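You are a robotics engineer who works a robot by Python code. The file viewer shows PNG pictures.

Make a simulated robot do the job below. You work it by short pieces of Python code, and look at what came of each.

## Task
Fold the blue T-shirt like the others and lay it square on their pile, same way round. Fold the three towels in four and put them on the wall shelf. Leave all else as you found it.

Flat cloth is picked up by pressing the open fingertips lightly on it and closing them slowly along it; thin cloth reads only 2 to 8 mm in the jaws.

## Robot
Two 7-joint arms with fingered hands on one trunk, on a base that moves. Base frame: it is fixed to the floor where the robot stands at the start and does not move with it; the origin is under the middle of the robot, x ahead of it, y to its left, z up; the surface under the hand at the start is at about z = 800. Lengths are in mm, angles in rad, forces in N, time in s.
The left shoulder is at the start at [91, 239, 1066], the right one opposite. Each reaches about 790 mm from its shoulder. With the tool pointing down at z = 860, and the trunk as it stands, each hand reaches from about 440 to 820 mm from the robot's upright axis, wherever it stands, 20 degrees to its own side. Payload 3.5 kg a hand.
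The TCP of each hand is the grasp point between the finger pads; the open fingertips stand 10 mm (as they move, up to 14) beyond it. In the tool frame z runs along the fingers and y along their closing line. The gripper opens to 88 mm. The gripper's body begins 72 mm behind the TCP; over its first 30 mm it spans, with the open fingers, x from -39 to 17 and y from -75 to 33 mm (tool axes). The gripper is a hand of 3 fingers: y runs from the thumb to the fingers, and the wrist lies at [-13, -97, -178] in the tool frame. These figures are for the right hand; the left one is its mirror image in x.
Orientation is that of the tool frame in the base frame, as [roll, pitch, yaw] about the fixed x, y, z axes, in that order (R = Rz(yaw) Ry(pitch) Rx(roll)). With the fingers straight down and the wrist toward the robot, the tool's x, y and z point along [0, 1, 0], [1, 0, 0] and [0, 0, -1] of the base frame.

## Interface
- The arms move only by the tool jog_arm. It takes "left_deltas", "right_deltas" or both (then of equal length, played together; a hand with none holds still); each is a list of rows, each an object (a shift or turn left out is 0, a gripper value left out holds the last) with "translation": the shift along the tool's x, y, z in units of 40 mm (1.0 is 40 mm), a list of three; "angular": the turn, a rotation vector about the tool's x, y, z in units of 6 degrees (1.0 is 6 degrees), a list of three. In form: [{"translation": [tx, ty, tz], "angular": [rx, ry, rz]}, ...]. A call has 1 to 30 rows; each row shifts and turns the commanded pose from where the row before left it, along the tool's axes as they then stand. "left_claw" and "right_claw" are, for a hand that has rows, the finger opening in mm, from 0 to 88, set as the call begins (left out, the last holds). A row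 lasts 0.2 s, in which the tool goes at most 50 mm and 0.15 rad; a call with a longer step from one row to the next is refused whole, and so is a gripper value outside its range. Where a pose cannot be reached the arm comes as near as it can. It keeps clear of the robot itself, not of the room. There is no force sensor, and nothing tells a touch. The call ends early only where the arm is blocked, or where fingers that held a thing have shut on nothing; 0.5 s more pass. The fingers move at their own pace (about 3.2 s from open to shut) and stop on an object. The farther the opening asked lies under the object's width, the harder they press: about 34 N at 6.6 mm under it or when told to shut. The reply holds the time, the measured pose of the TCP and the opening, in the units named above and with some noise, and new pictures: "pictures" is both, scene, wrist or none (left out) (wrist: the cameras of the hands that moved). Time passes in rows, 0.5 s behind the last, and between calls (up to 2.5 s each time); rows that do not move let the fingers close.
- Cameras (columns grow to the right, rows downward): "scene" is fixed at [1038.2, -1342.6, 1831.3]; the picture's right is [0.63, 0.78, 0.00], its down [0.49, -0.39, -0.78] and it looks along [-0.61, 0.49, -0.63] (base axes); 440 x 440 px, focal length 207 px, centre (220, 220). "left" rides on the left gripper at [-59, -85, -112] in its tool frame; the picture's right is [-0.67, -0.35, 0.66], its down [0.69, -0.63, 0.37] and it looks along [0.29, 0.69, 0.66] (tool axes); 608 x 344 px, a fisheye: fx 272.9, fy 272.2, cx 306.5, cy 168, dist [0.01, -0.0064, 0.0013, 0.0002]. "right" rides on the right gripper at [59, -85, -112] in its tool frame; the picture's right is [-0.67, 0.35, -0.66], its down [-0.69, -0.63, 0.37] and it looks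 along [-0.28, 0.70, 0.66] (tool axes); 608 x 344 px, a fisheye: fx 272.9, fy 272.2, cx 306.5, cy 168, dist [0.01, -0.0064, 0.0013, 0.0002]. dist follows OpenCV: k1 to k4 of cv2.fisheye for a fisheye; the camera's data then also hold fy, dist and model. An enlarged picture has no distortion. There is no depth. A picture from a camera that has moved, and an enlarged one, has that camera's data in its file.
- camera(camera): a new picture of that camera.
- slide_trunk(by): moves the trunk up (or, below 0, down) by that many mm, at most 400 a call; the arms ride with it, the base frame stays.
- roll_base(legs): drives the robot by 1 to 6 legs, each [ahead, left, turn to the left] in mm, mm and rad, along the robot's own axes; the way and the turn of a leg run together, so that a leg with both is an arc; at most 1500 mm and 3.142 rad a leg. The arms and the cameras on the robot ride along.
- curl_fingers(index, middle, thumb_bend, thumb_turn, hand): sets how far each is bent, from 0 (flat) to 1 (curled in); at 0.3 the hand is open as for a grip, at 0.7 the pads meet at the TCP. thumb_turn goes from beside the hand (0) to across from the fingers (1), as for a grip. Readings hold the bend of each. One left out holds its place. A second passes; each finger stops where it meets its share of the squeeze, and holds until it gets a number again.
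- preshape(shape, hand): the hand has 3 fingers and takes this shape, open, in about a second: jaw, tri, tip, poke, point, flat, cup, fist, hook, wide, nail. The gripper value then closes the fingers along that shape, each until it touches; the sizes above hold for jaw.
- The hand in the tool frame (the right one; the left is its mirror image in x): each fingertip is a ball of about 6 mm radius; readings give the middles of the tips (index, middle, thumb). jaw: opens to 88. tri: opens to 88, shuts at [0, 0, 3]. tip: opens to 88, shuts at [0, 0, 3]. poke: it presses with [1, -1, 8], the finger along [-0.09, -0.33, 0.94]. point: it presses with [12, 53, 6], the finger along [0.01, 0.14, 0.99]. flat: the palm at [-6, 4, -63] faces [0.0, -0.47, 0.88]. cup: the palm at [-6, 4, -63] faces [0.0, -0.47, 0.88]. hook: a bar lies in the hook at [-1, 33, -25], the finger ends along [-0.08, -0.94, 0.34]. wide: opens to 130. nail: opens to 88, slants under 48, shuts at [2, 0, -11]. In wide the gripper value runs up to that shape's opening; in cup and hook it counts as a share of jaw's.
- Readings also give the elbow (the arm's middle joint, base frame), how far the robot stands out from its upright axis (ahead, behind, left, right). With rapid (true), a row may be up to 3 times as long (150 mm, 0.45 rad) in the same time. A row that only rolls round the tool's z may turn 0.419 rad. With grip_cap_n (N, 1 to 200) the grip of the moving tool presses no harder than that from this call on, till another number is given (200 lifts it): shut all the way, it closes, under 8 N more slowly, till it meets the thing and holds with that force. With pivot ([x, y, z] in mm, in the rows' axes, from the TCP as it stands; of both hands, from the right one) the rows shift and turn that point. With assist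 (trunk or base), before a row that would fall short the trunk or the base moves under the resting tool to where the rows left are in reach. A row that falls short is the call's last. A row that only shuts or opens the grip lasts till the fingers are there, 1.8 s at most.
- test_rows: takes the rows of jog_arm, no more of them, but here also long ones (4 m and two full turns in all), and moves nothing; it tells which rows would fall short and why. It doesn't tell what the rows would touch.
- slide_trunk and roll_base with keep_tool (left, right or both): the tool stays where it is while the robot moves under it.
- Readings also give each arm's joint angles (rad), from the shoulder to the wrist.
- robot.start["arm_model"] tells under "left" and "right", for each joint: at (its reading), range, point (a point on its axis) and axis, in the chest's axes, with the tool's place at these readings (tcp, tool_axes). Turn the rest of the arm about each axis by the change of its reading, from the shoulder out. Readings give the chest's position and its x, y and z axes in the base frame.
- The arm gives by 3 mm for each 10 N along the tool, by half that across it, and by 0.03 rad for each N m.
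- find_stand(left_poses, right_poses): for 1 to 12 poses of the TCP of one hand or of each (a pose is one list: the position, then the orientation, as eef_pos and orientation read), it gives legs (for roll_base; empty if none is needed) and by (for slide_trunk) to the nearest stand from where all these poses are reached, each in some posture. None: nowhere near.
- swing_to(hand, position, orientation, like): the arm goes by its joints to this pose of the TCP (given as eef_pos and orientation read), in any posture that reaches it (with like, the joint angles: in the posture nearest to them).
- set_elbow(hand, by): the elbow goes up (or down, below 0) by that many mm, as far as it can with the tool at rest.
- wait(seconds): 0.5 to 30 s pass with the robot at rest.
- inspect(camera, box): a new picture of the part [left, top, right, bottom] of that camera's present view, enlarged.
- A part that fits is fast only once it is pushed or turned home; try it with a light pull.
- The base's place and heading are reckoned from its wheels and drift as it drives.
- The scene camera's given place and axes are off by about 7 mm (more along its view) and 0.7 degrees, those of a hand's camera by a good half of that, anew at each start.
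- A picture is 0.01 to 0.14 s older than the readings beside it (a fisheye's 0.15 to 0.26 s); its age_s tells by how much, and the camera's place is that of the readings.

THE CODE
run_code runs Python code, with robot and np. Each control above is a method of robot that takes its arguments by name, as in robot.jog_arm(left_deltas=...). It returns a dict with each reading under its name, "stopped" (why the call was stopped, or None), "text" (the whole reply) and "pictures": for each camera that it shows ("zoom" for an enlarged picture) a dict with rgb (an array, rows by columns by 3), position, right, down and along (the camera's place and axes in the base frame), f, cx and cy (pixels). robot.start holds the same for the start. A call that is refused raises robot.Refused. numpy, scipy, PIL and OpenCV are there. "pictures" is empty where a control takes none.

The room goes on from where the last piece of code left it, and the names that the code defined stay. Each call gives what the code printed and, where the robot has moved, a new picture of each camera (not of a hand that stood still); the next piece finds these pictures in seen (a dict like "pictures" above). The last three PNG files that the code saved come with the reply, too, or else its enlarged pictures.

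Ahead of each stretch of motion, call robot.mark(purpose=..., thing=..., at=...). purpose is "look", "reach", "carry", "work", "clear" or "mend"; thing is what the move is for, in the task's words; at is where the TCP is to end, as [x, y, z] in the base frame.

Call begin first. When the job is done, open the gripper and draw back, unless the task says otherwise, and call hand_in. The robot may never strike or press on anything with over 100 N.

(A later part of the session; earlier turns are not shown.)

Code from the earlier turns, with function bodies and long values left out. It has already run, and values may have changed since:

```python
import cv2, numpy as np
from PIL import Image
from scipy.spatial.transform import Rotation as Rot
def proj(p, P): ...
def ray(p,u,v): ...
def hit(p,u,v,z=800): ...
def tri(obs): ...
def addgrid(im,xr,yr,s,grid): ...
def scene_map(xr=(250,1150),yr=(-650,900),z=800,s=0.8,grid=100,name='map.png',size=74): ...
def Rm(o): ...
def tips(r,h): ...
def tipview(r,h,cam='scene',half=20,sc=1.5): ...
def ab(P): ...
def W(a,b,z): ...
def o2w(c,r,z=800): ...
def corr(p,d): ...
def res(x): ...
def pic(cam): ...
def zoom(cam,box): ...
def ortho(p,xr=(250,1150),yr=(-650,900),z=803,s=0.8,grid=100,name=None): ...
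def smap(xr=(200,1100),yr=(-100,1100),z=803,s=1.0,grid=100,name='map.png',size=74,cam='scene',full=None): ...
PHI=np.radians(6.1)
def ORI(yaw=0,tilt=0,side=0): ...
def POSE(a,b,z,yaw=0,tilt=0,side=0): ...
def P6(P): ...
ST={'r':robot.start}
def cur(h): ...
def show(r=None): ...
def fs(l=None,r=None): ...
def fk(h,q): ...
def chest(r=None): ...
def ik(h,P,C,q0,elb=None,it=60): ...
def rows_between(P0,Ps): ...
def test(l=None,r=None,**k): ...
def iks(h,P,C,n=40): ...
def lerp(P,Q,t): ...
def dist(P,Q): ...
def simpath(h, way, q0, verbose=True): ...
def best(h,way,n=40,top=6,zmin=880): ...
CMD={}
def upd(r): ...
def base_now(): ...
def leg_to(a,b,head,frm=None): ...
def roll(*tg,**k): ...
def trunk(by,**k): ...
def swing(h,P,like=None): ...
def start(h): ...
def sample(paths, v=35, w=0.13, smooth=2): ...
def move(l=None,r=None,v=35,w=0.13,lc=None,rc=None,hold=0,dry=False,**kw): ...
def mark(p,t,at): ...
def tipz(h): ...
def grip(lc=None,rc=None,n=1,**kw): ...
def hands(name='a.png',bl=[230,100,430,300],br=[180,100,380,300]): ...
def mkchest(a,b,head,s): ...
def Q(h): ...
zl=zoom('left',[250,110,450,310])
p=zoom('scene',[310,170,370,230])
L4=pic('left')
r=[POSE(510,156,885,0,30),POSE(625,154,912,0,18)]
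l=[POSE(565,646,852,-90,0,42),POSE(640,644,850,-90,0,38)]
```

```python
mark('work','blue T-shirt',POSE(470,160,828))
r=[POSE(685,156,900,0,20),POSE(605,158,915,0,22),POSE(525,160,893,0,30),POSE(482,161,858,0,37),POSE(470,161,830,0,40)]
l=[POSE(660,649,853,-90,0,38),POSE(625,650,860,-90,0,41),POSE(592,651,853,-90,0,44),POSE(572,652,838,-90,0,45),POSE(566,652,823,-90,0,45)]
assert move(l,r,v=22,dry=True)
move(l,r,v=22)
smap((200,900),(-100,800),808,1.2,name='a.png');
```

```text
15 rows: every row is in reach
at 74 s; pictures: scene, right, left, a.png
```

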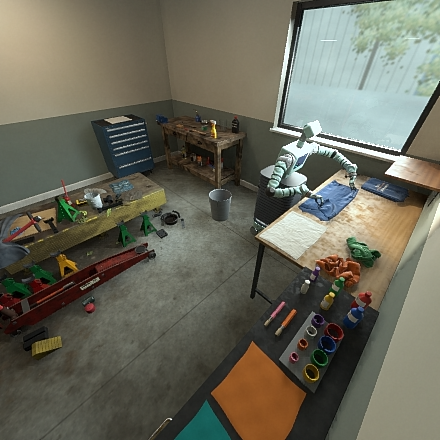

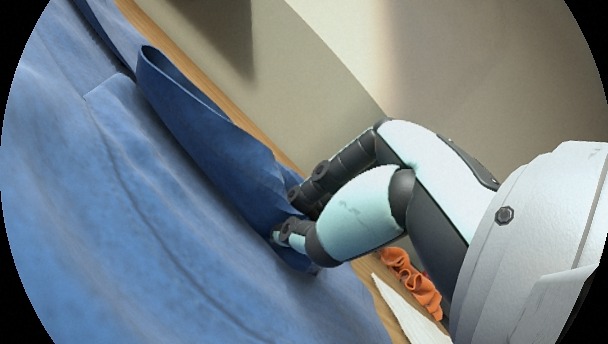

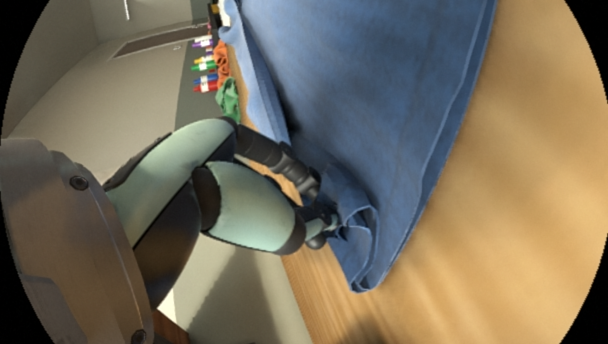

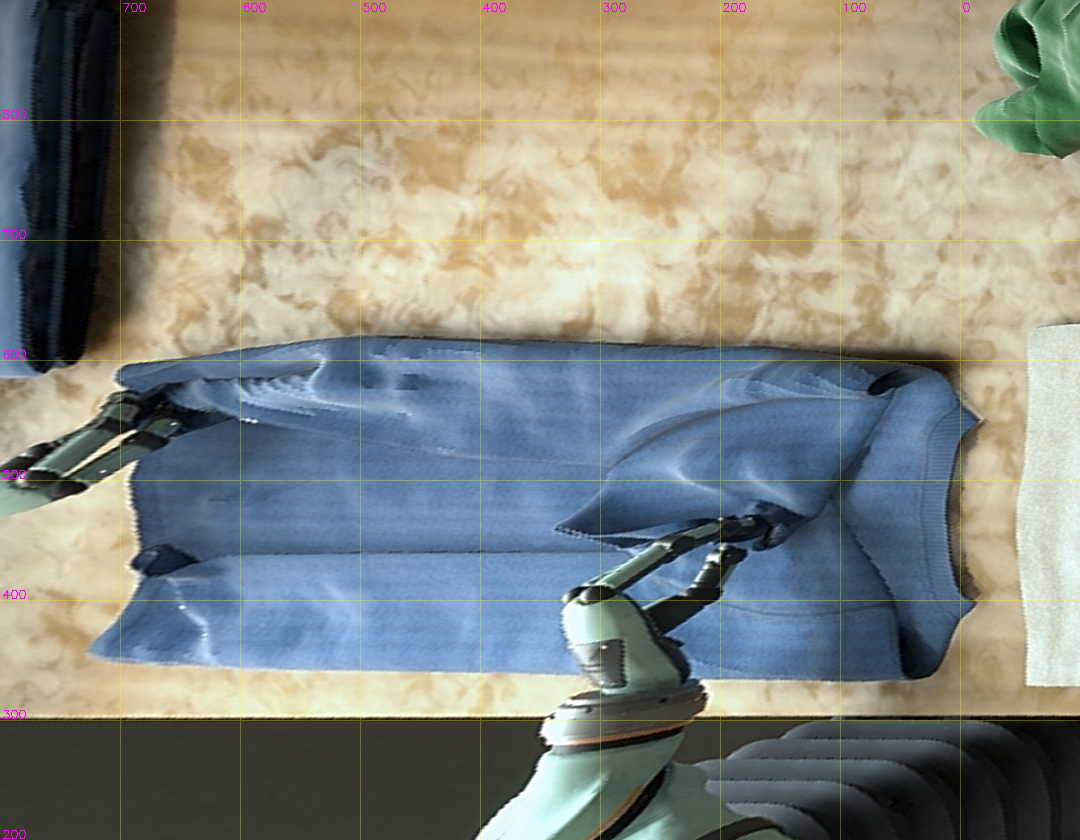

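```python
mark('clear','blue T-shirt',POSE(420,165,900))
move([POSE(563,652,824,-90,0,45)],[POSE(474,161,838,0,40)],v=2,hold=3,lc=44,rc=36)
move([POSE(535,654,845,-90,0,42),POSE(510,655,900,-90,0,30)],[POSE(435,161,852,0,38),POSE(420,165,905,0,30)],v=[14,25])
show()
smap((200,900),(-100,800),808,1.2,name='a.png');
p=zoom('scene',[300,170,380,250]); Image.fromarray(cv2.resize(p['rgb'],None,fx=2.5,fy=2.5,interpolation=cv2.INTER_CUBIC)).save('b.png')
```

```text
left off by [44.79  0.16]
right off by [44.23  0.11]
STOPPED None
Traceback (most recent call last):
  File "code36", line 4, in <module>
    move([POSE(535,654,845,-90,0,42),POSE(510,655,900,-90,0,30)],[POSE(435,161,852,0,38),POSE(420,165,905,0,30)],v=[14,25])
    ~~~~^^^^^^^^^^^^^^^^^^^^^^^^^^^^^^^^^^^^^^^^^^^^^^^^^^^^^^^^^^^^^^^^^^^^^^^^^^^^^^^^^^^^^^^^^^^^^^^^^^^^^^^^^^^^^^^^^^^
  File "code15", line 63, in move
    print('STOPPED',o['stopped']); CMD.clear(); raise RuntimeError('move ended short: '+str(o['stopped']))
                                                ^^^^^^^^^^^^^^^^^^^^^^^^^^^^^^^^^^^^^^^^^^^^^^^^^^^^^^^^^^
RuntimeError: move ended short: None
at 77 s; pictures: scene, right, left
```

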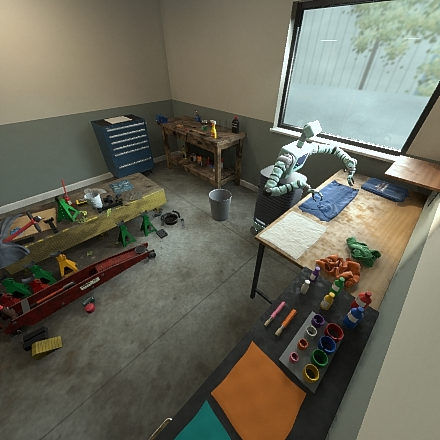

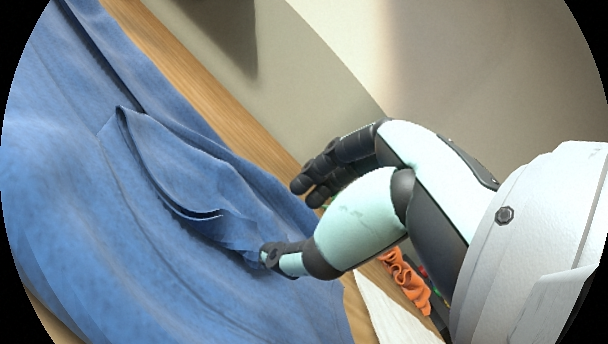

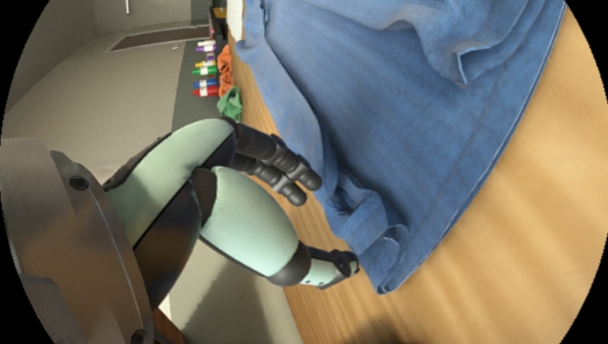

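```python
print(ST['r']['text']); show()
smap((200,900),(-100,800),808,1.2,name='a.png');
p=zoom('scene',[300,170,380,250]); Image.fromarray(cv2.resize(p['rgb'],None,fx=2.5,fy=2.5,interpolation=cv2.INTER_CUBIC)).save('b.png')
```

```text
clock: 76.7
left_eef_pos: [456.4, 706.5, 859.4]
left_orientation: [3.139, -0.682, 0.11]
left_grip_width: 44.5
left_shape: jaw
left_bend: [0.5, 0.5, 0.5, 1.0]
left_fingertips: [[-5.2, 27.5, 2.5], [8.9, 27.9, 2.9], [-0.1, -29.5, 3.0]]
left_joint angles: [0.831, 1.356, -0.686, 1.892, -1.679, 0.728, 1.7]
left_elbow: [87.0, 923.0, 1031.0]
right_eef_pos: [412.5, 206.5, 862.6]
right_orientation: [2.506, 0.006, 1.678]
right_grip_width: 37.0
right_shape: jaw
right_bend: [0.54, 0.54, 0.53, 1.0]
right_fingertips: [[5.0, 24.1, 3.4], [-8.9, 23.5, 3.3], [0.2, -25.8, 1.6]]
right_joint angles: [0.216, 0.986, -0.396, 2.513, 0.166, -1.365, 1.52]
right_elbow: [90.0, -72.0, 895.0]
right hand out of reach, approached as far as the arm can: row 4 (row 4: joint 4 at its end (1 is at the shoulder); short by 3.0 mm and 0.0 rad)
left joints allow a turn about the tool's z of: [3.491, -1.047]
right joints allow a turn about the tool's z of: [1.222, -1.222]
trunk travel left (down, up): [-161.0, 293.0]
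robot x, y, heading: [-77.2, 397.6, 0.103]
stands out: [580.0, 260.0, 580.0, 550.0]
chest position: [-38.9, 399.3, 1080.7]
chest axes: [[0.9686, 0.1032, -0.2263], [-0.106, 0.9944, -0.0003], [0.225, 0.0243, 0.974]]
left tcp [528.9 654.  859.4] zdir [ 0.63 -0.   -0.78] ydir [ 0. -1.  0.] w 44.5 elbow [ 185.  909. 1031.] q [0.83, 1.36, -0.69, 1.89, -1.68, 0.73, 1.7]
right tcp [432.1 161.5 862.6] zdir [ 0.59 -0.   -0.8 ] ydir [0.8  0.   0.59] w 37.0 elbow [ 82. -81. 895.] q [0.22, 0.99, -0.4, 2.51, 0.17, -1.36, 1.52]
base [-35. 404.] -0.2 chest [   4.  401. 1081.] bow 13.1 trunk [-161.0, 293.0] t 76.7 stopped None
at 77 s; pictures: a.png, b.png
```

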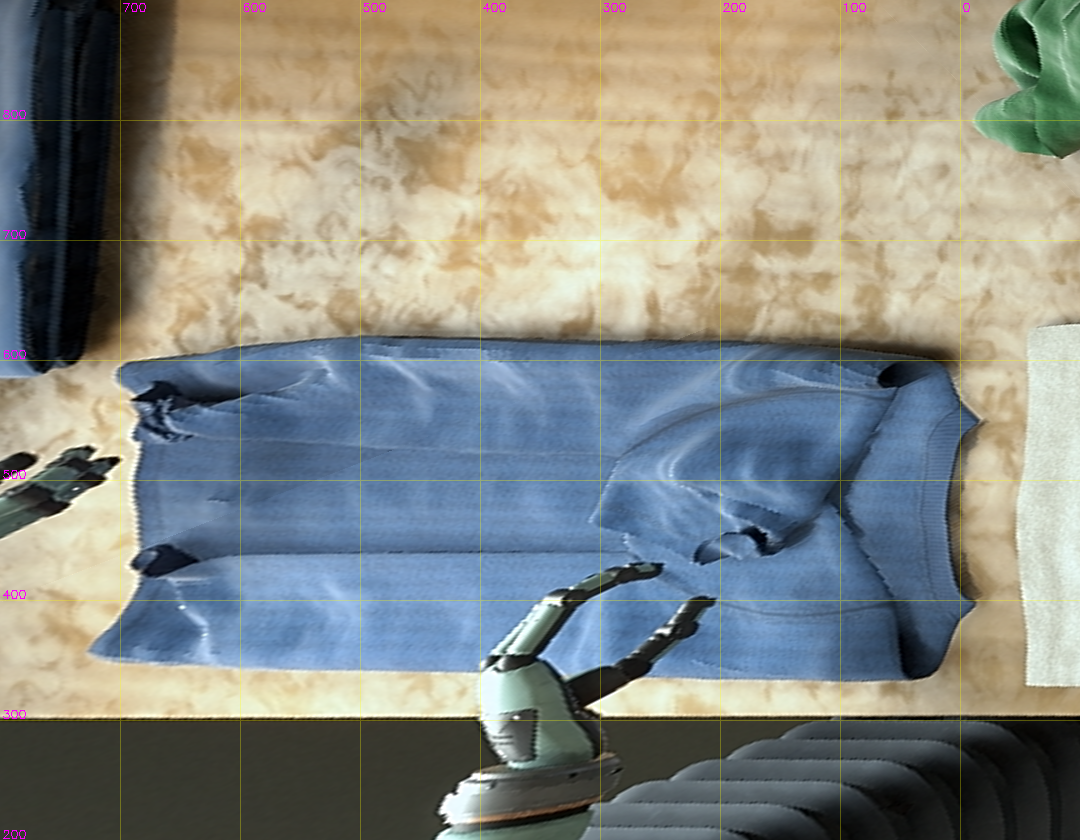

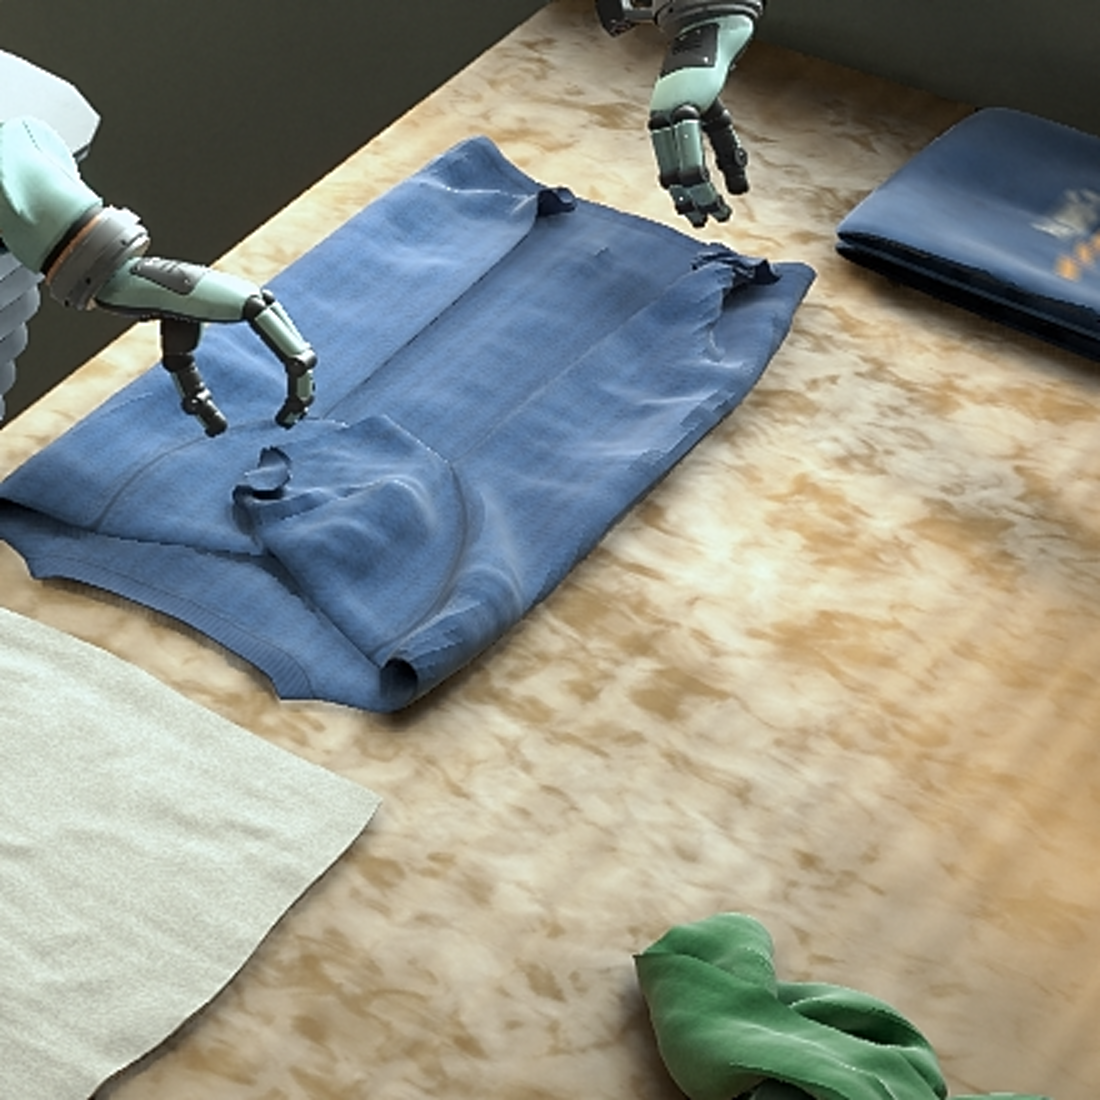

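```python
_move=move
def move(l=None,r=None,dry=False,**k):
    import io,contextlib
    if dry: return _move(l,r,dry=True,**k)
    b=io.StringIO()
    with contextlib.redirect_stdout(b): ok=_move(l,r,dry=True,**k)
    if not ok: print(b.getvalue()); raise RuntimeError('not in reach; nothing moved')
    return _move(l,r,**k)
def mkchest(a,b,head,s):
    Rz=Rot.from_euler('z',PHI+np.radians(head)).as_matrix()
    return W(a,b,1075+1.05*s)+Rz@[44-0.41*s,0,0], Rz@Rot.from_euler('y',np.radians(13.7-0.075*s)).as_matrix()
def armpts(h,q,C):
    p,R,pts,ax=fk(h,q); return np.array([C[0]+C[1]@v for v in (pts[1],pts[3],pts[5],p)])
def segd(A,B):
    t=np.linspace(0,1,8)[:,None]
    a=np.vstack([A[i]+(A[i+1]-A[i])*t for i in range(1,3)]); b=np.vstack([B[i]+(B[i+1]-B[i])*t for i in range(1,3)])
    return np.linalg.norm(a[:,None]-b[None],axis=2).min()
QR=[0.9,0.9,-0.7,1.6,1.2,-1.5,1.2]; QL=[0.9,0.9,-0.7,1.6,-1.2,1.5,-1.2]
for hd in (35,50,65):
  for a0 in (0,50):
    for db in (250,350,450):
        C=mkchest(a0,670-db,hd,40)
        out=[]
        for h,a_,q0 in (('right',578,QR),('left',375,QL)):
            C_=mkchest(a0,670-db,hd,40); nat=(W(a0,670-db,0)+Rot.from_euler('z',PHI+np.radians(hd)).apply([550,200 if h=='left' else -200,850]),ORI(hd))
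            s=simpath(h,[(nat,C),(POSE(a_,670,811,85),C),(POSE(a_,600,950,85,15),C)],q0,False)
            out.append(s)
        d=segd(armpts('right',out[0][1][0],C),armpts('left',out[1][1][0],C))
        print(hd,a0,db,'R err %.0f m %.2f'%(max(t[3] for t in out[0][1:]),min(t[2] for t in out[0][1:])),out[0][1][1].round(),'L err %.0f m %.2f'%(max(t[3] for t in out[1][1:]),min(t[2] for t in out[1][1:])),out[1][1][1].round(),out[1][1][0].round(1),'d',round(d))
```

```text
35 0 250 R err 0 m 0.64 [475. 306. 986.] L err 0 m 0.03 [ 207.  795. 1099.] [ 1.7  0.3 -1.7  1.6 -2.7  2.2 -1.3] d 203
35 0 350 R err 0 m 0.68 [ 446.  320. 1008.] L err 0 m 0.03 [ 164.  759. 1100.] [ 1.6  0.5 -1.7  1.7 -2.8  2.  -1.4] d 203
35 0 450 R err 70 m 0.03 [ 367.  321. 1048.] L err 0 m 0.03 [ 118.  701. 1094.] [ 1.5  0.7 -1.6  1.6 -2.8  1.9 -1.6] d 165
35 50 250 R err 0 m 0.56 [522. 292. 978.] L err 0 m 0.03 [ 248.  813. 1108.] [ 1.7  0.4 -1.7  1.8 -2.7  2.2 -1.1] d 203
35 50 350 R err 0 m 0.65 [500. 297. 992.] L err 0 m 0.03 [ 196.  779. 1114.] [ 1.7  0.6 -1.7  1.9 -2.8  2.1 -1.3] d 203
35 50 450 R err 30 m 0.30 [ 403.  332. 1057.] L err 1 m 0.03 [ 139.  722. 1110.] [ 1.6  0.8 -1.7  1.8 -2.8  1.9 -1.4] d 185
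50 0 250 R err 0 m 0.55 [ 515.  294. 1006.] L err 0 m 0.03 [ 153.  754. 1089.] [ 1.8 -0.  -1.6  1.3 -2.7  2.1 -1.5] d 203
50 0 350 R err 0 m 0.67 [503. 296. 993.] L err 0 m 0.03 [ 120.  711. 1085.] [ 1.7  0.2 -1.6  1.3 -2.8  2.  -1.6] d 203
50 0 450 R err 0 m 0.61 [ 453.  317. 1019.] L err 0 m 0.03 [  89.  646. 1074.] [ 1.6  0.3 -1.5  1.2 -2.8  1.8 -1.7] d 203
50 50 250 R err 0 m 0.36 [ 562.  286. 1002.] L err 0 m 0.03 [ 191.  783. 1101.] [ 1.8  0.1 -1.7  1.6 -2.7  2.1 -1.3] d 203
50 50 350 R err 0 m 0.56 [552. 287. 986.] L err 0 m 0.03 [ 148.  741. 1099.] [ 1.7  0.3 -1.7  1.6 -2.8  2.  -1.4] d 203
50 50 450 R err 0 m 0.71 [ 512.  294. 1001.] L err 0 m 0.03 [ 105.  678. 1089.] [ 1.6  0.5 -1.6  1.5 -2.8  1.8 -1.6] d 203
65 0 250 R err 1 m 0.03 [ 540.  305. 1086.] L err 16 m 0.03 [ 108.  694. 1077.] [ 1.8 -0.4 -1.6  1.  -2.7  1.9 -1.6] d 203
65 0 350 R err 0 m 0.58 [ 539.  290. 1023.] L err 0 m 0.03 [  86.  640. 1070.] [ 1.7 -0.2 -1.6  0.9 -2.8  1.8 -1.8] d 203
65 0 450 R err 0 m 0.67 [ 512.  294. 1003.] L err 1 m 0.03 [  76.  552. 1059.] [ 1.7 -0.2 -1.5  0.7 -2.8  1.6 -1.9] d 203
65 50 250 R err 0 m 0.19 [ 589.  302. 1087.] L err 0 m 0.03 [ 141.  738. 1092.] [ 1.8 -0.2 -1.6  1.3 -2.7  2.  -1.5] d 203
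65 50 350 R err 1 m 0.40 [ 588.  287. 1020.] L err 0 m 0.03 [ 107.  687. 1085.] [ 1.7 -0.  -1.6  1.3 -2.8  1.9 -1.6] d 203
65 50 450 R err 0 m 0.62 [563. 286. 997.] L err 0 m 0.03 [  81.  612. 1070.] [ 1.6  0.1 -1.5  1.1 -2.8  1.7 -1.8] d 203
at 77 s; pictures: none, as the robot has not moved
```

```python
C=mkchest(50,330,50,40)
o=iks('left',POSE(375,670,811,85),C,60)
for q,el in sorted(o,key=lambda t:(np.sign(t[0][5]),t[1][2]))[::2]: print('  ',q.round(2),el.round())
print('pile')
for (a0,b0,hd,s) in ((60,640,10,-20),(120,620,15,-80),(150,600,20,-100)):
    C=mkchest(a0,b0,hd,s); print(a0,b0,hd,s,'shoulders',ab(armpts('left',QL,C)[0]).round(),ab(armpts('right',QR,C)[0]).round())
    for h,P in (('left',POSE(905,950,850,15,30)),('right',POSE(905,770,850,15,30))):
        o=iks(h,P,C,30)
        for q,el in sorted(o,key=lambda t:(np.sign(t[0][5]),t[1][2]))[::4]: print('  ',h,q.round(2),el.round())
```

```text
[ 0.66 -0.33 -0.52  1.57  0.24 -2.43  2.03] [ 94. 552. 868.]
   [ 0.64 -0.37 -0.48  1.57  0.13 -2.36  1.95] [ 95. 539. 869.]
   [ 2.01  0.19 -2.    1.6   1.78 -1.56  2.97] [ 181.  706. 1177.]
   [ 0.68 -0.31 -0.53  1.57  1.53  2.46 -2.97] [ 94. 558. 868.]
   [ 0.86 -0.08 -0.75  1.58  1.64  2.8  -2.96] [ 93. 634. 884.]
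   [ 1.24  0.21 -1.18  1.6   2.5   2.65 -2.26] [113. 730. 973.]
   [ 1.68  0.29 -1.64  1.61 -2.83  2.05 -1.47] [ 149.  748. 1092.]
   [ 1.89  0.24 -1.87  1.6  -2.47  1.74 -1.21] [ 169.  727. 1148.]
   [ 2.12  0.14 -2.11  1.6  -2.1   1.4  -1.  ] [ 190.  682. 1199.]
   [ 2.2   0.08 -2.2   1.59 -1.97  1.27 -0.95] [ 197.  660. 1214.]
pile
60 640 10 -20 shoulders [ 122.  892. 1048.] [ 204.  423. 1048.]
120 620 15 -80 shoulders [183. 883. 981.] [306. 422. 981.]
   left [ 1.43  0.11  0.14  0.96  0.06 -1.01  0.54] [464. 907. 862.]
   left [ 1.59  0.57 -0.88  0.97  0.59 -0.97  1.22] [ 462. 1003.  931.]
   left [ 1.98  0.66 -1.79  0.98  0.86 -0.72  1.71] [ 469.  999. 1028.]
   left [ 1.43  0.27 -0.17  0.96  2.83  1.03 -2.93] [462. 944. 871.]
   left [ 1.95  0.67 -1.72  0.98 -2.68  0.75 -1.85] [ 468. 1002. 1022.]
   right [ 1.33  0.02 -0.    1.19  0.03 -1.21  0.74] [536. 555. 831.]
   right [ 1.44  0.39 -0.6   1.2   0.41 -1.27  1.23] [587. 484. 876.]
   right [ 2.38 -0.32  2.54  1.2  -0.51 -0.28 -1.37] [ 470.  686. 1046.]
   right [ 1.42  0.36 -0.52  1.2   2.8   1.27 -2.68] [582. 490. 868.]
   right [ 2.36  0.43 -2.48  1.2  -2.53  0.65 -1.11] [ 572.  541. 1112.]
150 600 20 -100 shoulders [197. 870. 959.] [360. 422. 958.]
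   left [ 1.47 -0.04  0.3   1.09  0.03 -1.1   0.38] [477. 875. 835.]
   left [ 1.66  0.59 -0.95  1.1   0.67 -1.03  1.26] [ 467. 1016.  922.]
   left [ 2.38 -0.19  2.54  1.09 -0.65 -0.37 -1.31] [ 493.  784. 1036.]
   left [ 2.38 -0.19  2.54  1.09  2.31  0.38  1.64] [ 493.  784. 1036.]
   right [ 1.27 -0.03  0.09  1.47  0.02 -1.42  0.71] [558. 573. 784.]
   right [ 1.38  0.49 -0.54  1.48  0.49 -1.54  1.34] [637. 471. 840.]
   right [ 1.28 -0.11  0.19  1.47  2.31  1.38  2.97] [545. 591. 785.]
   right [ 2.26  0.77 -2.03  1.49 -2.79  1.09 -1.52] [ 648.  472. 1081.]
at 77 s; pictures: none, as the robot has not moved
```

```python
CA=mkchest(50,210,55,45); CB=mkchest(50,-190,55,45)
def hp(a,da=0): return [(POSE(a,667,880,90),CA),(POSE(a,667,811,90),CA),(POSE(a,555,990,90,15),CA),(POSE(a+da,155,990,90,15),CB),(POSE(a+da,50,835,90,35),CB),(POSE(a+da,15,880,95,0),CB),(POSE(a+da,15,811,95,0),CB),(POSE(a+da,150,1180,80,30),CB)]
Rl=best('left',hp(380,-6),n=60,top=8)
Rr=best('right',hp(574,-10),n=60,top=8)
```

```text
left err 18.9 m 0.03 [1.74, 0.37, -1.54, 1.37, -2.73, 1.93, -1.74] -> [2.54, 0.37, -1.59, 1.62, -2.68, 2.35, -1.97] elb [ 100.  647. 1129.] [  95.  131. 1350.] b range 47 647 zmin 1081
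left err 18.9 m 0.03 [2.37, 0.03, -2.51, 1.35, -1.38, 0.93, -1.32] -> [2.54, 0.37, -1.59, 1.62, -2.68, 2.35, -1.97] elb [ 167.  518. 1257.] [  95.  131. 1350.] b range 1 530 zmin 1081
left err 18.9 m 0.03 [1.8, 0.37, -1.63, 1.37, -2.61, 1.85, -1.66] -> [2.54, 0.37, -1.59, 1.62, -2.68, 2.35, -1.97] elb [ 104.  643. 1146.] [  95.  131. 1350.] b range 47 643 zmin 1081
left err 18.9 m 0.03 [1.69, 0.37, -1.47, 1.37, -2.83, 2.0, -1.81] -> [2.54, 0.37, -1.59, 1.62, -2.68, 2.35, -1.97] elb [  97.  648. 1115.] [  95.  131. 1350.] b range 47 648 zmin 1077
left err 18.9 m 0.03 [2.01, 0.32, -1.93, 1.36, -2.22, 1.55, -1.46] -> [2.54, 0.37, -1.59, 1.62, -2.68, 2.35, -1.97] elb [ 121.  619. 1198.] [  95.  131. 1350.] b range 47 619 zmin 1081
left err 43.1 m 0.03 [1.42, 0.28, -1.07, 1.36, 2.83, 2.36, -2.26] -> [2.25, 0.35, -1.31, 1.6, 2.83, 2.83, -2.54] elb [  88.  636. 1036.] [ 116.  180. 1284.] b range 61 636 zmin 990
left err 43.1 m 0.03 [1.42, 0.27, -1.07, 1.36, 2.83, 2.36, -2.26] -> [2.25, 0.35, -1.31, 1.6, 2.83, 2.83, -2.54] elb [  88.  636. 1036.] [ 116.  180. 1284.] b range 61 636 zmin 990
left err 43.1 m 0.03 [1.42, 0.27, -1.07, 1.36, 2.83, 2.36, -2.26] -> [2.25, 0.35, -1.31, 1.6, 2.83, 2.83, -2.54] elb [  88.  636. 1036.] [ 116.  180. 1284.] b range 61 636 zmin 990
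right err 0.6 m 0.43 [1.24, 0.73, -0.8, 1.15, 1.55, -1.21, 0.26] -> [1.25, 1.37, -0.47, 1.93, 1.59, -1.15, 0.82] elb [ 543.  286. 1039.] [ 593. -271. 1150.] b range -395 290 zmin 1008
right err 0.5 m 0.03 [1.24, 0.73, -0.8, 1.15, -2.26, 1.21, 2.74] -> [1.1, 0.98, -0.04, 1.92, -2.57, 1.65, 2.97] elb [ 543.  286. 1040.] [ 581. -200. 1062.] b range -407 290 zmin 950
right err 0.2 m 0.03 [1.95, -0.13, 2.28, 1.15, -0.73, -1.29, -1.1] -> [2.24, -0.26, 1.78, 1.95, 0.08, -2.22, -0.65] elb [ 342.  443. 1141.] [ 273.   37. 1220.] b range 23 443 zmin 1022
right err 0.2 m 0.03 [1.96, -0.12, 2.32, 1.15, 1.68, 1.27, 1.31] -> [2.25, -0.26, 1.78, 1.95, 1.65, 2.21, 0.92] elb [ 344.  443. 1145.] [ 273.   37. 1221.] b range 23 443 zmin 1066
right err 0.6 m 0.03 [1.41, 0.83, -1.18, 1.15, -1.92, 0.97, 2.87] -> [1.1, 0.98, -0.04, 1.92, -2.57, 1.65, 2.97] elb [ 555.  286. 1088.] [ 581. -200. 1062.] b range -407 293 zmin 950
right err 0.6 m 0.03 [1.93, 0.76, -2.24, 1.15, 2.7, -0.42, -0.31] -> [2.4, 1.59, -1.97, 1.95, 1.57, -0.52, 0.81] elb [ 522.  329. 1200.] [ 550. -310. 1283.] b range -310 339 zmin 1147
right err 0.6 m 0.03 [1.59, 0.87, -1.54, 1.16, 1.93, -0.76, 0.18] -> [2.41, 1.59, -1.98, 1.95, 1.57, -0.52, 0.81] elb [ 554.  294. 1129.] [ 550. -310. 1283.] b range -398 304 zmin 1027
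right err 0.2 m 0.03 [1.79, -0.22, 1.94, 1.15, 1.85, 1.48, 1.36] -> [2.11, -0.28, 1.61, 1.96, 1.66, 2.35, 0.93] elb [ 332.  442. 1098.] [ 284.   44. 1189.] b range 25 447 zmin 1036
at 77 s; pictures: none, as the robot has not moved
```

```python
q0=[2.01,0.32,-1.93,1.36,-2.22,1.55,-1.46]
simpath('left',hp(380,-6),q0)
def hp2(a,da,CA,CB,y,t1,t2): return [(POSE(a,667,880,y),CA),(POSE(a,667,811,y),CA),(POSE(a,555,990,y,t1),CA),(POSE(a+da,155,990,y,t1),CB),(POSE(a+da,50,835,y,t2),CB),(POSE(a+da,15,880,y,0),CB),(POSE(a+da,15,811,y,0),CB)]
for hd,y,t1,t2,bB in ((55,90,10,25,-190),(55,80,10,30,-190),(65,85,10,30,-190),(65,85,10,30,-240),(55,80,10,30,-240)):
    A=mkchest(50,210,hd,45); B_=mkchest(50,bB,hd,45)
    s=simpath('left',hp2(380,-6,A,B_,y,t1,t2),q0,False); t=simpath('right',hp2(574,-10,A,B_,y,t1,t2),[1.24,0.73,-0.8,1.15,1.55,-1.21,0.26],False)
    print(hd,y,t2,bB,[(round(u[2],2),round(u[3])) for u in s],[(round(u[2],2),round(u[3])) for u in t],[round(segd(armpts('left',u[0],c),armpts('right',v[0],c))) for u,v,c in zip(s,t,[A,A,A,B_,B_,B_,B_])])
```

```text
left [380. 667. 880.] q [ 2.01  0.32 -1.93  1.36 -2.22  1.55 -1.46] elb [ 121.  619. 1198.] margin 0.64 err 0.0
  left [380. 667. 811.] q [ 1.88  0.24 -1.97  1.27 -2.29  1.48 -1.38] elb [ 132.  615. 1148.] margin 0.57 err 0.0
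  left [380. 555. 990.] q [ 2.39  0.16 -1.88  1.55 -2.2   1.89 -1.37] elb [ 149.  526. 1287.] margin 0.56 err 0.0
  left [374. 155. 990.] q [ 2.4   0.17 -1.88  1.59 -2.2   1.89 -1.35] elb [ 146.  128. 1290.] margin 0.56 err 0.4
  left [374.  50. 835.] q [ 2.03 -0.37 -1.96  1.3  -2.83  2.46 -1.41] elb [ 209.   47. 1127.] margin 0.03 err 18.9
  left [374.  15. 880.] q [ 1.89 -0.1  -1.52  1.45 -2.74  2.38 -1.42] elb [ 188.  127. 1132.] margin 0.03 err 3.2
  left [374.  15. 811.] q [ 1.73 -0.17 -1.61  1.35 -2.82  2.28 -1.36] elb [ 186.  118. 1081.] margin 0.05 err 0.0
  left [ 374.  150. 1180.] q [ 2.54  0.37 -1.59  1.62 -2.68  2.35 -1.97] elb [  95.  131. 1350.] margin 0.06 err 0.0
55 90 25 -190 [(np.float64(0.64), 0), (np.float64(0.57), 0), (np.float64(0.57), 0), (np.float64(0.6), 0), (np.float64(0.03), 0), (np.float64(0.11), 0), (np.float64(0.23), 0)] [(np.float64(1.11), 0), (np.float64(1.0), 1), (np.float64(0.73), 0), (np.float64(0.7), 0), (np.float64(0.51), 0), (np.float64(0.44), 0), (np.float64(0.46), 0)] [194, 194, 194, 190, 190, 190, 190]
55 80 30 -190 [(np.float64(0.59), 0), (np.float64(0.51), 0), (np.float64(0.51), 0), (np.float64(0.61), 0), (np.float64(0.03), 0), (np.float64(0.11), 0), (np.float64(0.27), 0)] [(np.float64(1.15), 0), (np.float64(1.07), 1), (np.float64(0.66), 0), (np.float64(0.63), 0), (np.float64(0.41), 0), (np.float64(0.36), 0), (np.float64(0.39), 0)] [194, 194, 194, 190, 190, 190, 190]
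65 85 30 -190 [(np.float64(0.51), 0), (np.float64(0.42), 0), (np.float64(0.43), 0), (np.float64(0.46), 0), (np.float64(0.03), 32), (np.float64(0.03), 16), (np.float64(0.06), 0)] [(np.float64(1.08), 0), (np.float64(1.11), 0), (np.float64(0.55), 0), (np.float64(0.51), 0), (np.float64(0.37), 0), (np.float64(0.34), 0), (np.float64(0.03), 0)] [194, 194, 194, 190, 205, 190, 190]
65 85 30 -240 [(np.float64(0.51), 0), (np.float64(0.42), 0), (np.float64(0.43), 0), (np.float64(0.46), 0), (np.float64(0.03), 7), (np.float64(0.06), 0), (np.float64(0.15), 0)] [(np.float64(1.08), 0), (np.float64(1.11), 0), (np.float64(0.55), 0), (np.float64(0.55), 0), (np.float64(0.45), 0), (np.float64(0.39), 0), (np.float64(0.42), 0)] [194, 194, 194, 190, 193, 190, 190]
55 80 30 -240 [(np.float64(0.59), 0), (np.float64(0.51), 0), (np.float64(0.51), 0), (np.float64(0.61), 0), (np.float64(0.1), 0), (np.float64(0.18), 0), (np.float64(0.36), 0)] [(np.float64(1.15), 0), (np.float64(1.07), 1), (np.float64(0.66), 0), (np.float64(0.67), 0), (np.float64(0.53), 0), (np.float64(0.47), 0), (np.float64(0.51), 0)] [194, 194, 194, 190, 190, 190, 190]
at 77 s; pictures: none, as the robot has not moved
```

```python
mark('reach','blue T-shirt',POSE(574,667,811))
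trunk(40); roll((45,215,50)); show()
PR=POSE(574,665,880,85); PL=POSE(380,665,880,85)
swing('left',PL,[2.01,0.35,-1.93,1.4,-2.2,1.5,-1.45])
move(r=[PR],v=45,rc=44); show()
```

```text
STOPPED stopped in leg 1: the robot was blocked (the scanner: something stands in an arm's way); the commanded pose is now the measured one
left tcp [314.2 795.6 899.2] zdir [ 0.51  0.37 -0.78] ydir [ 0.58 -0.81  0.  ] w 44.5 elbow [-114.  790. 1048.] q [0.76, 1.24, -0.61, 1.81, -1.75, 0.84, 1.63]
right tcp [522.9 339.4 902.2] zdir [ 0.48  0.35 -0.8 ] ydir [0.65 0.47 0.6 ] w 37.0 elbow [264.   3. 839.] q [0.06, 0.43, -0.12, 2.44, 0.27, -1.22, 0.81]
base [  3. 258.] 35.6 chest [  22.  275. 1123.] bow 9.9 trunk [-201.0, 254.0] t 84.2 stopped stopped in leg 1: the robot was blocked (the scanner: something stands in an arm's way); the commanded pose is now the measured one
right off by [325.09   1.03]
STOPPED stopped in row 2 (right hand): the arm was blocked; the commanded pose is now the measured one
Traceback (most recent call last):
  File "code42", line 6, in <module>
    move(r=[PR],v=45,rc=44); show()
    ~~~~^^^^^^^^^^^^^^^^^^^
  File "code38", line 9, in move
    return _move(l,r,**k)
  File "code15", line 63, in move
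    print('STOPPED',o['stopped']); CMD.clear(); raise RuntimeError('move ended short: '+str(o['stopped']))
                                                ^^^^^^^^^^^^^^^^^^^^^^^^^^^^^^^^^^^^^^^^^^^^^^^^^^^^^^^^^^
RuntimeError: move ended short: stopped in row 2 (right hand): the arm was blocked; the commanded pose is now the measured one
at 88 s; pictures: scene, right, left
```

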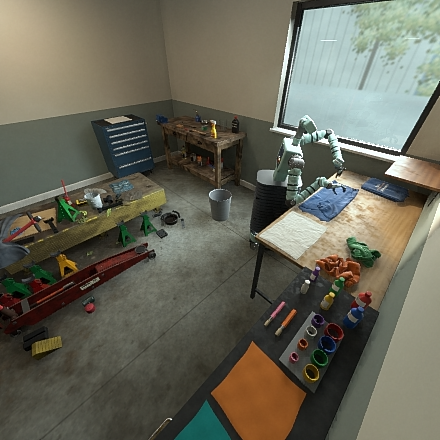

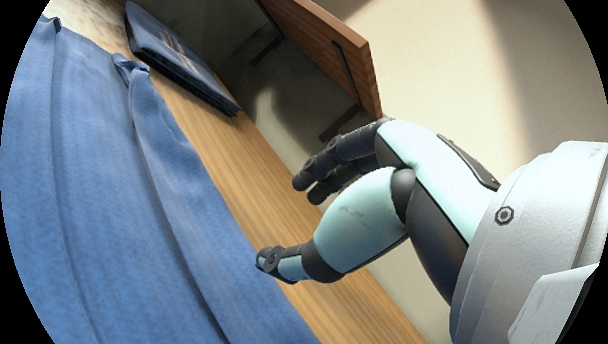

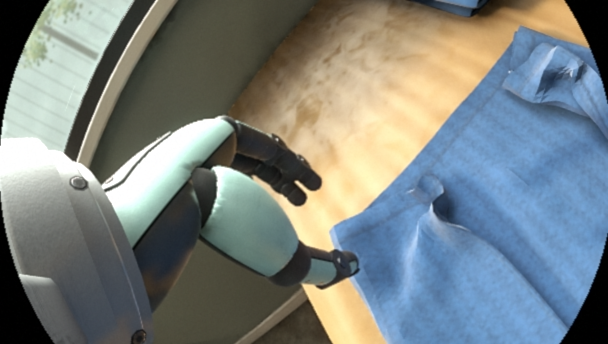

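```python
print(ST['r']['text']); show()
p=zoom('scene',[255,120,375,240]); Image.fromarray(cv2.resize(p['rgb'],None,fx=2.2,fy=2.2,interpolation=cv2.INTER_CUBIC)).save('b.png')
```

```text
clock: 88.2
left_eef_pos: [306.6, 702.2, 879.8]
left_orientation: [-3.138, -0.004, -3.121]
left_grip_width: 44.5
left_shape: jaw
left_bend: [0.5, 0.5, 0.5, 1.0]
left_fingertips: [[-5.2, 27.5, 2.5], [8.9, 27.9, 2.9], [-0.1, -29.5, 3.0]]
left_joint angles: [2.049, 0.59, -2.042, 1.67, -2.208, 1.564, -1.227]
left_elbow: [83.0, 695.1, 1230.0]
right_eef_pos: [483.7, 398.1, 898.8]
right_orientation: [2.524, 0.006, 2.317]
right_grip_width: 43.0
right_shape: jaw
right_bend: [0.5, 0.5, 0.52, 1.0]
right_fingertips: [[4.5, 28.5, 3.2], [-8.0, 28.1, 3.1], [0.6, -28.9, 2.1]]
right_joint angles: [0.086, 0.429, -0.122, 2.428, 0.298, -1.243, 0.806]
right_elbow: [267.0, 36.0, 839.0]
right joints allow a turn about the tool's z of: [0.698, -6.109]
trunk travel left (down, up): [-201.0, 254.0]
robot x, y, heading: [-25.0, 257.0, 0.727]
stands out: [580.0, 250.0, 320.0, 430.0]
chest position: [-8.0, 275.4, 1122.3]
chest axes: [[0.735, 0.6559, -0.1722], [-0.6659, 0.746, -0.0008], [0.1279, 0.1153, 0.9851]]
stopped in row 2 (right hand): the arm was blocked; the commanded pose is now the measured one
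left tcp [379.5 665.6 879.8] zdir [-0. -0. -1.] ydir [ 0.09  1.   -0.  ] w 44.5 elbow [ 156.  682. 1230.] q [2.05, 0.59, -2.04, 1.67, -2.21, 1.56, -1.23]
right tcp [523.3 344.4 898.8] zdir [ 0.47  0.34 -0.82] ydir [0.65 0.49 0.58] w 43.0 elbow [269.   7. 839.] q [0.09, 0.43, -0.12, 2.43, 0.3, -1.24, 0.81]
base [  2. 258.] 35.6 chest [  21.  275. 1122.] bow 9.9 trunk [-201.0, 254.0] t 88.2 stopped stopped in row 2 (right hand): the arm was blocked; the commanded pose is now the measured one
at 88 s; pictures: b.png
```

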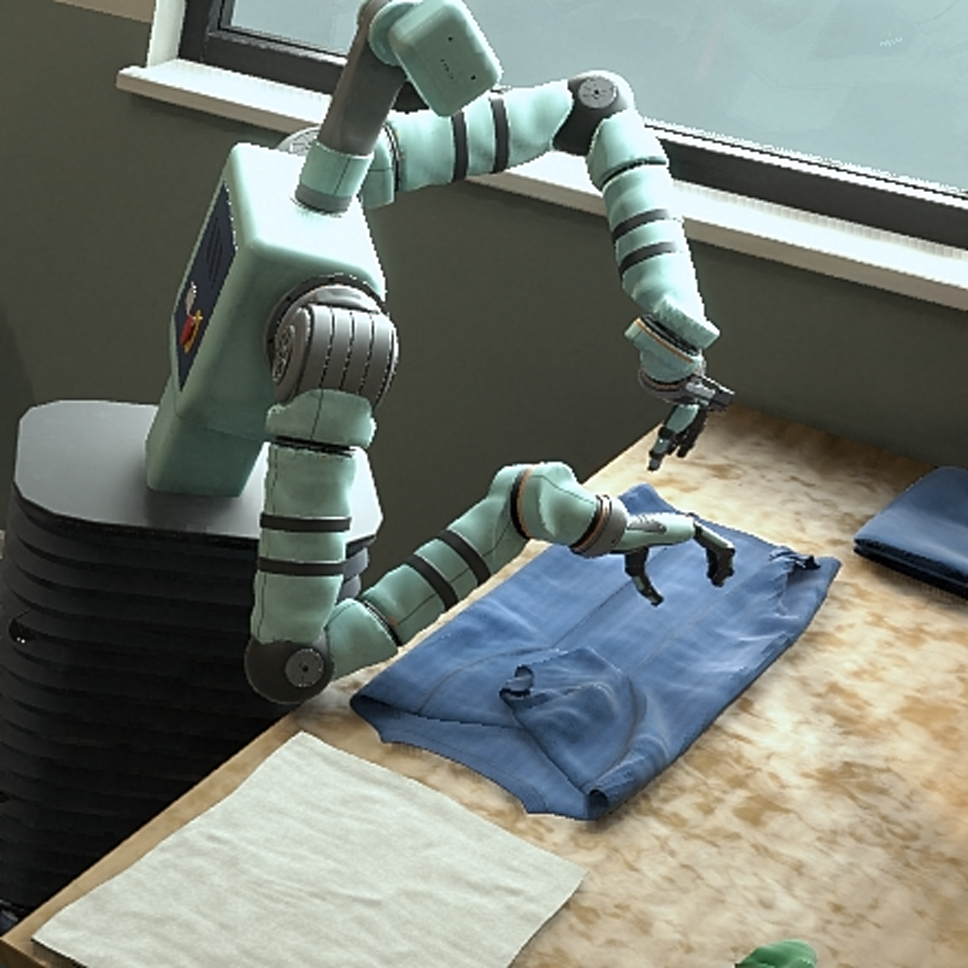

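```python
_roll=roll; _trunk=trunk; _swing=swing
def roll(*a,**k):
    r=_roll(*a,**k)
    if r['stopped']: show(); raise RuntimeError('roll stopped')
    return r
def trunk(*a,**k):
    r=_trunk(*a,**k)
    if r['stopped']: show(); raise RuntimeError('trunk stopped')
    return r
def swing(*a,**k):
    r=_swing(*a,**k)
    if r['stopped']: show(); raise RuntimeError('swing stopped')
    return r
def elbow(h,by):
    r=upd(robot.set_elbow(hand=h,by=float(by))); CMD.pop(h,None)
    if r['stopped']: show(); raise RuntimeError('elbow stopped')
mark('mend','blue T-shirt',POSE(473,344,899))
roll((-45,258,35.6))
elbow('right',200); show()
```

```text
left tcp [333.2 664.5 880. ] zdir [-0.01 -0.   -1.  ] ydir [ 0.09  1.   -0.  ] w 44.5 elbow [ 108.  682. 1231.] q [2.05, 0.59, -2.04, 1.68, -2.21, 1.57, -1.22]
right tcp [476.5 343.1 897.9] zdir [ 0.47  0.34 -0.81] ydir [0.65 0.49 0.58] w 43.0 elbow [ 396.  -53. 1036.] q [0.59, 1.3, -0.9, 2.46, 0.16, -1.45, 2.0]
base [-42. 262.] 35.5 chest [ -24.  274. 1123.] bow 10.0 trunk [-201.0, 254.0] t 91.3 stopped None
at 91 s; pictures: scene, right, left
```

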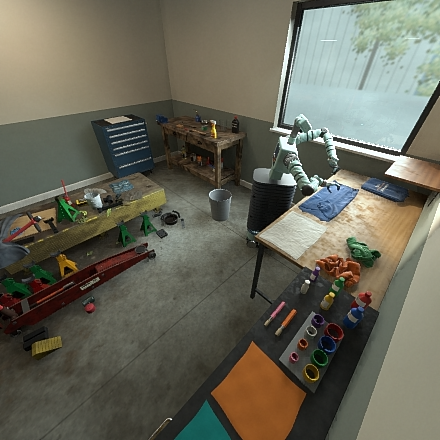

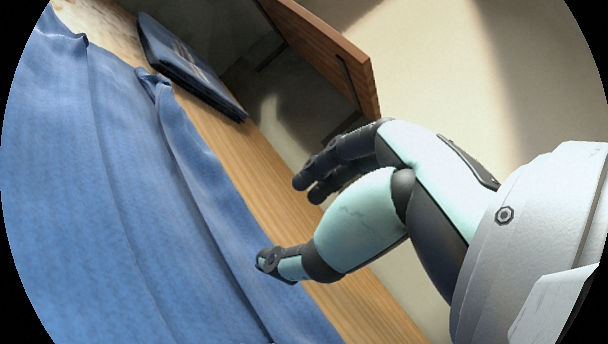

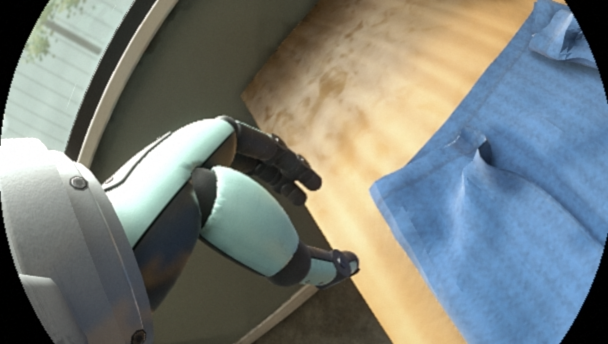

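```python
_move2=move
def move(l=None,r=None,dry=False,**k):
    for h,p in (('left',l),('right',r)):
        if p:
            s=simpath(h,[(start(h),chest())]+[(P,chest()) for P in p],Q(h),False)
            for t in s:
                e=t[1]
                if (e[2]<885 and e[0]>225) or e[1]>965 or (e[0]>670 and e[1]>470):
                    print(h,'elbow risk',e.round())
                    if not dry and not k.get('force'): raise RuntimeError('elbow; nothing moved')
    k.pop('force',None)
    return _move2(l,r,dry=dry,**k)
mark('reach','blue T-shirt',POSE(574,667,811))
roll((45,215,50))
move([PL],[PR],v=45); show()
L5=pic('left'); R5=pic('right')
a_=smap((300,700),(560,800),808,1.5,50,None,size=150,cam='left',full=L5)
b_=smap((300,700),(560,800),808,1.5,50,None,size=150,cam='right',full=R5)
c_=smap((300,700),(560,800),808,1.5,50,None)
Image.fromarray(np.hstack([a_,b_,c_])).save('a.png')
```

```text
left tcp [380.3 664.7 879.6] zdir [ 0.  0. -1.] ydir [0.09 1.   0.  ] w 44.5 elbow [ 125.  633. 1218.] q [2.05, 0.43, -1.99, 1.51, -2.21, 1.48, -1.38]
right tcp [574.  665.7 879.4] zdir [-0.  0. -1.] ydir [0.09 1.   0.  ] w 43.0 elbow [ 533.  282. 1092.] q [1.47, 0.72, -1.23, 1.07, 1.7, -0.96, 0.31]
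base [ 42. 216.] 49.9 chest [  59.  235. 1122.] bow 10.1 trunk [-201.0, 254.0] t 95.6 stopped None
at 96 s; pictures: scene, right, left, a.png
```

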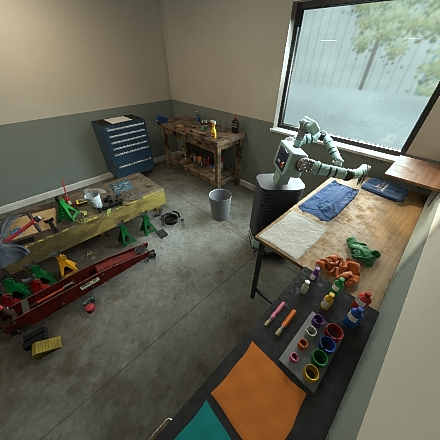

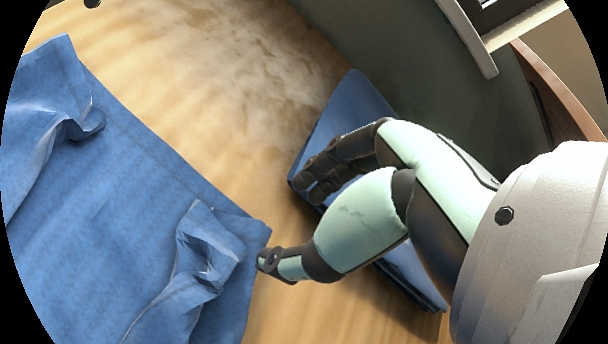

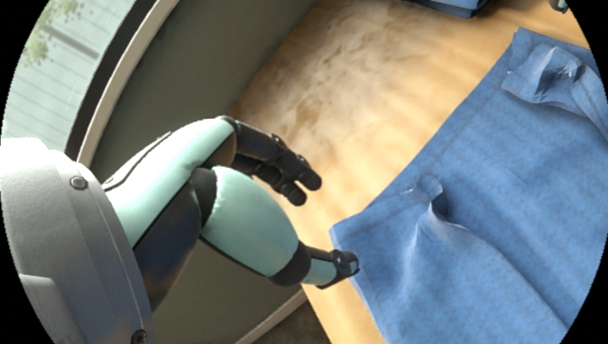

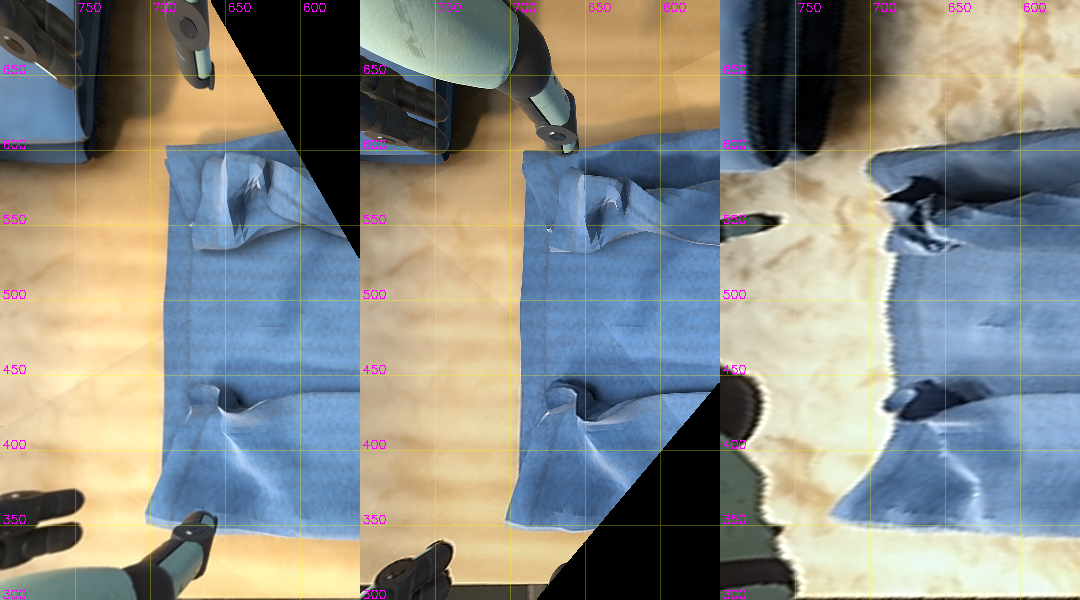

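```python
move([POSE(380,673,828,85),POSE(380,673,810,85)],[POSE(574,670,828,85),POSE(574,670,810,85)],v=[25,7])
print(tipz('left'),tipz('right'),ab(cur('left')[0]).round(1),ab(cur('right')[0]).round(1))
hands('a.png');
```

```text
[[386.6, 699.4, 810.2], [372.6, 701.0, 809.8], [376.5, 644.2, 810.5]] [[571.5, 699.5, 810.9], [583.9, 698.0, 810.9], [571.3, 642.0, 812.2]] [379.1 672.4 812.7] [573.4 670.8 814.1]
at 97 s; pictures: scene, right, left, a.png
```

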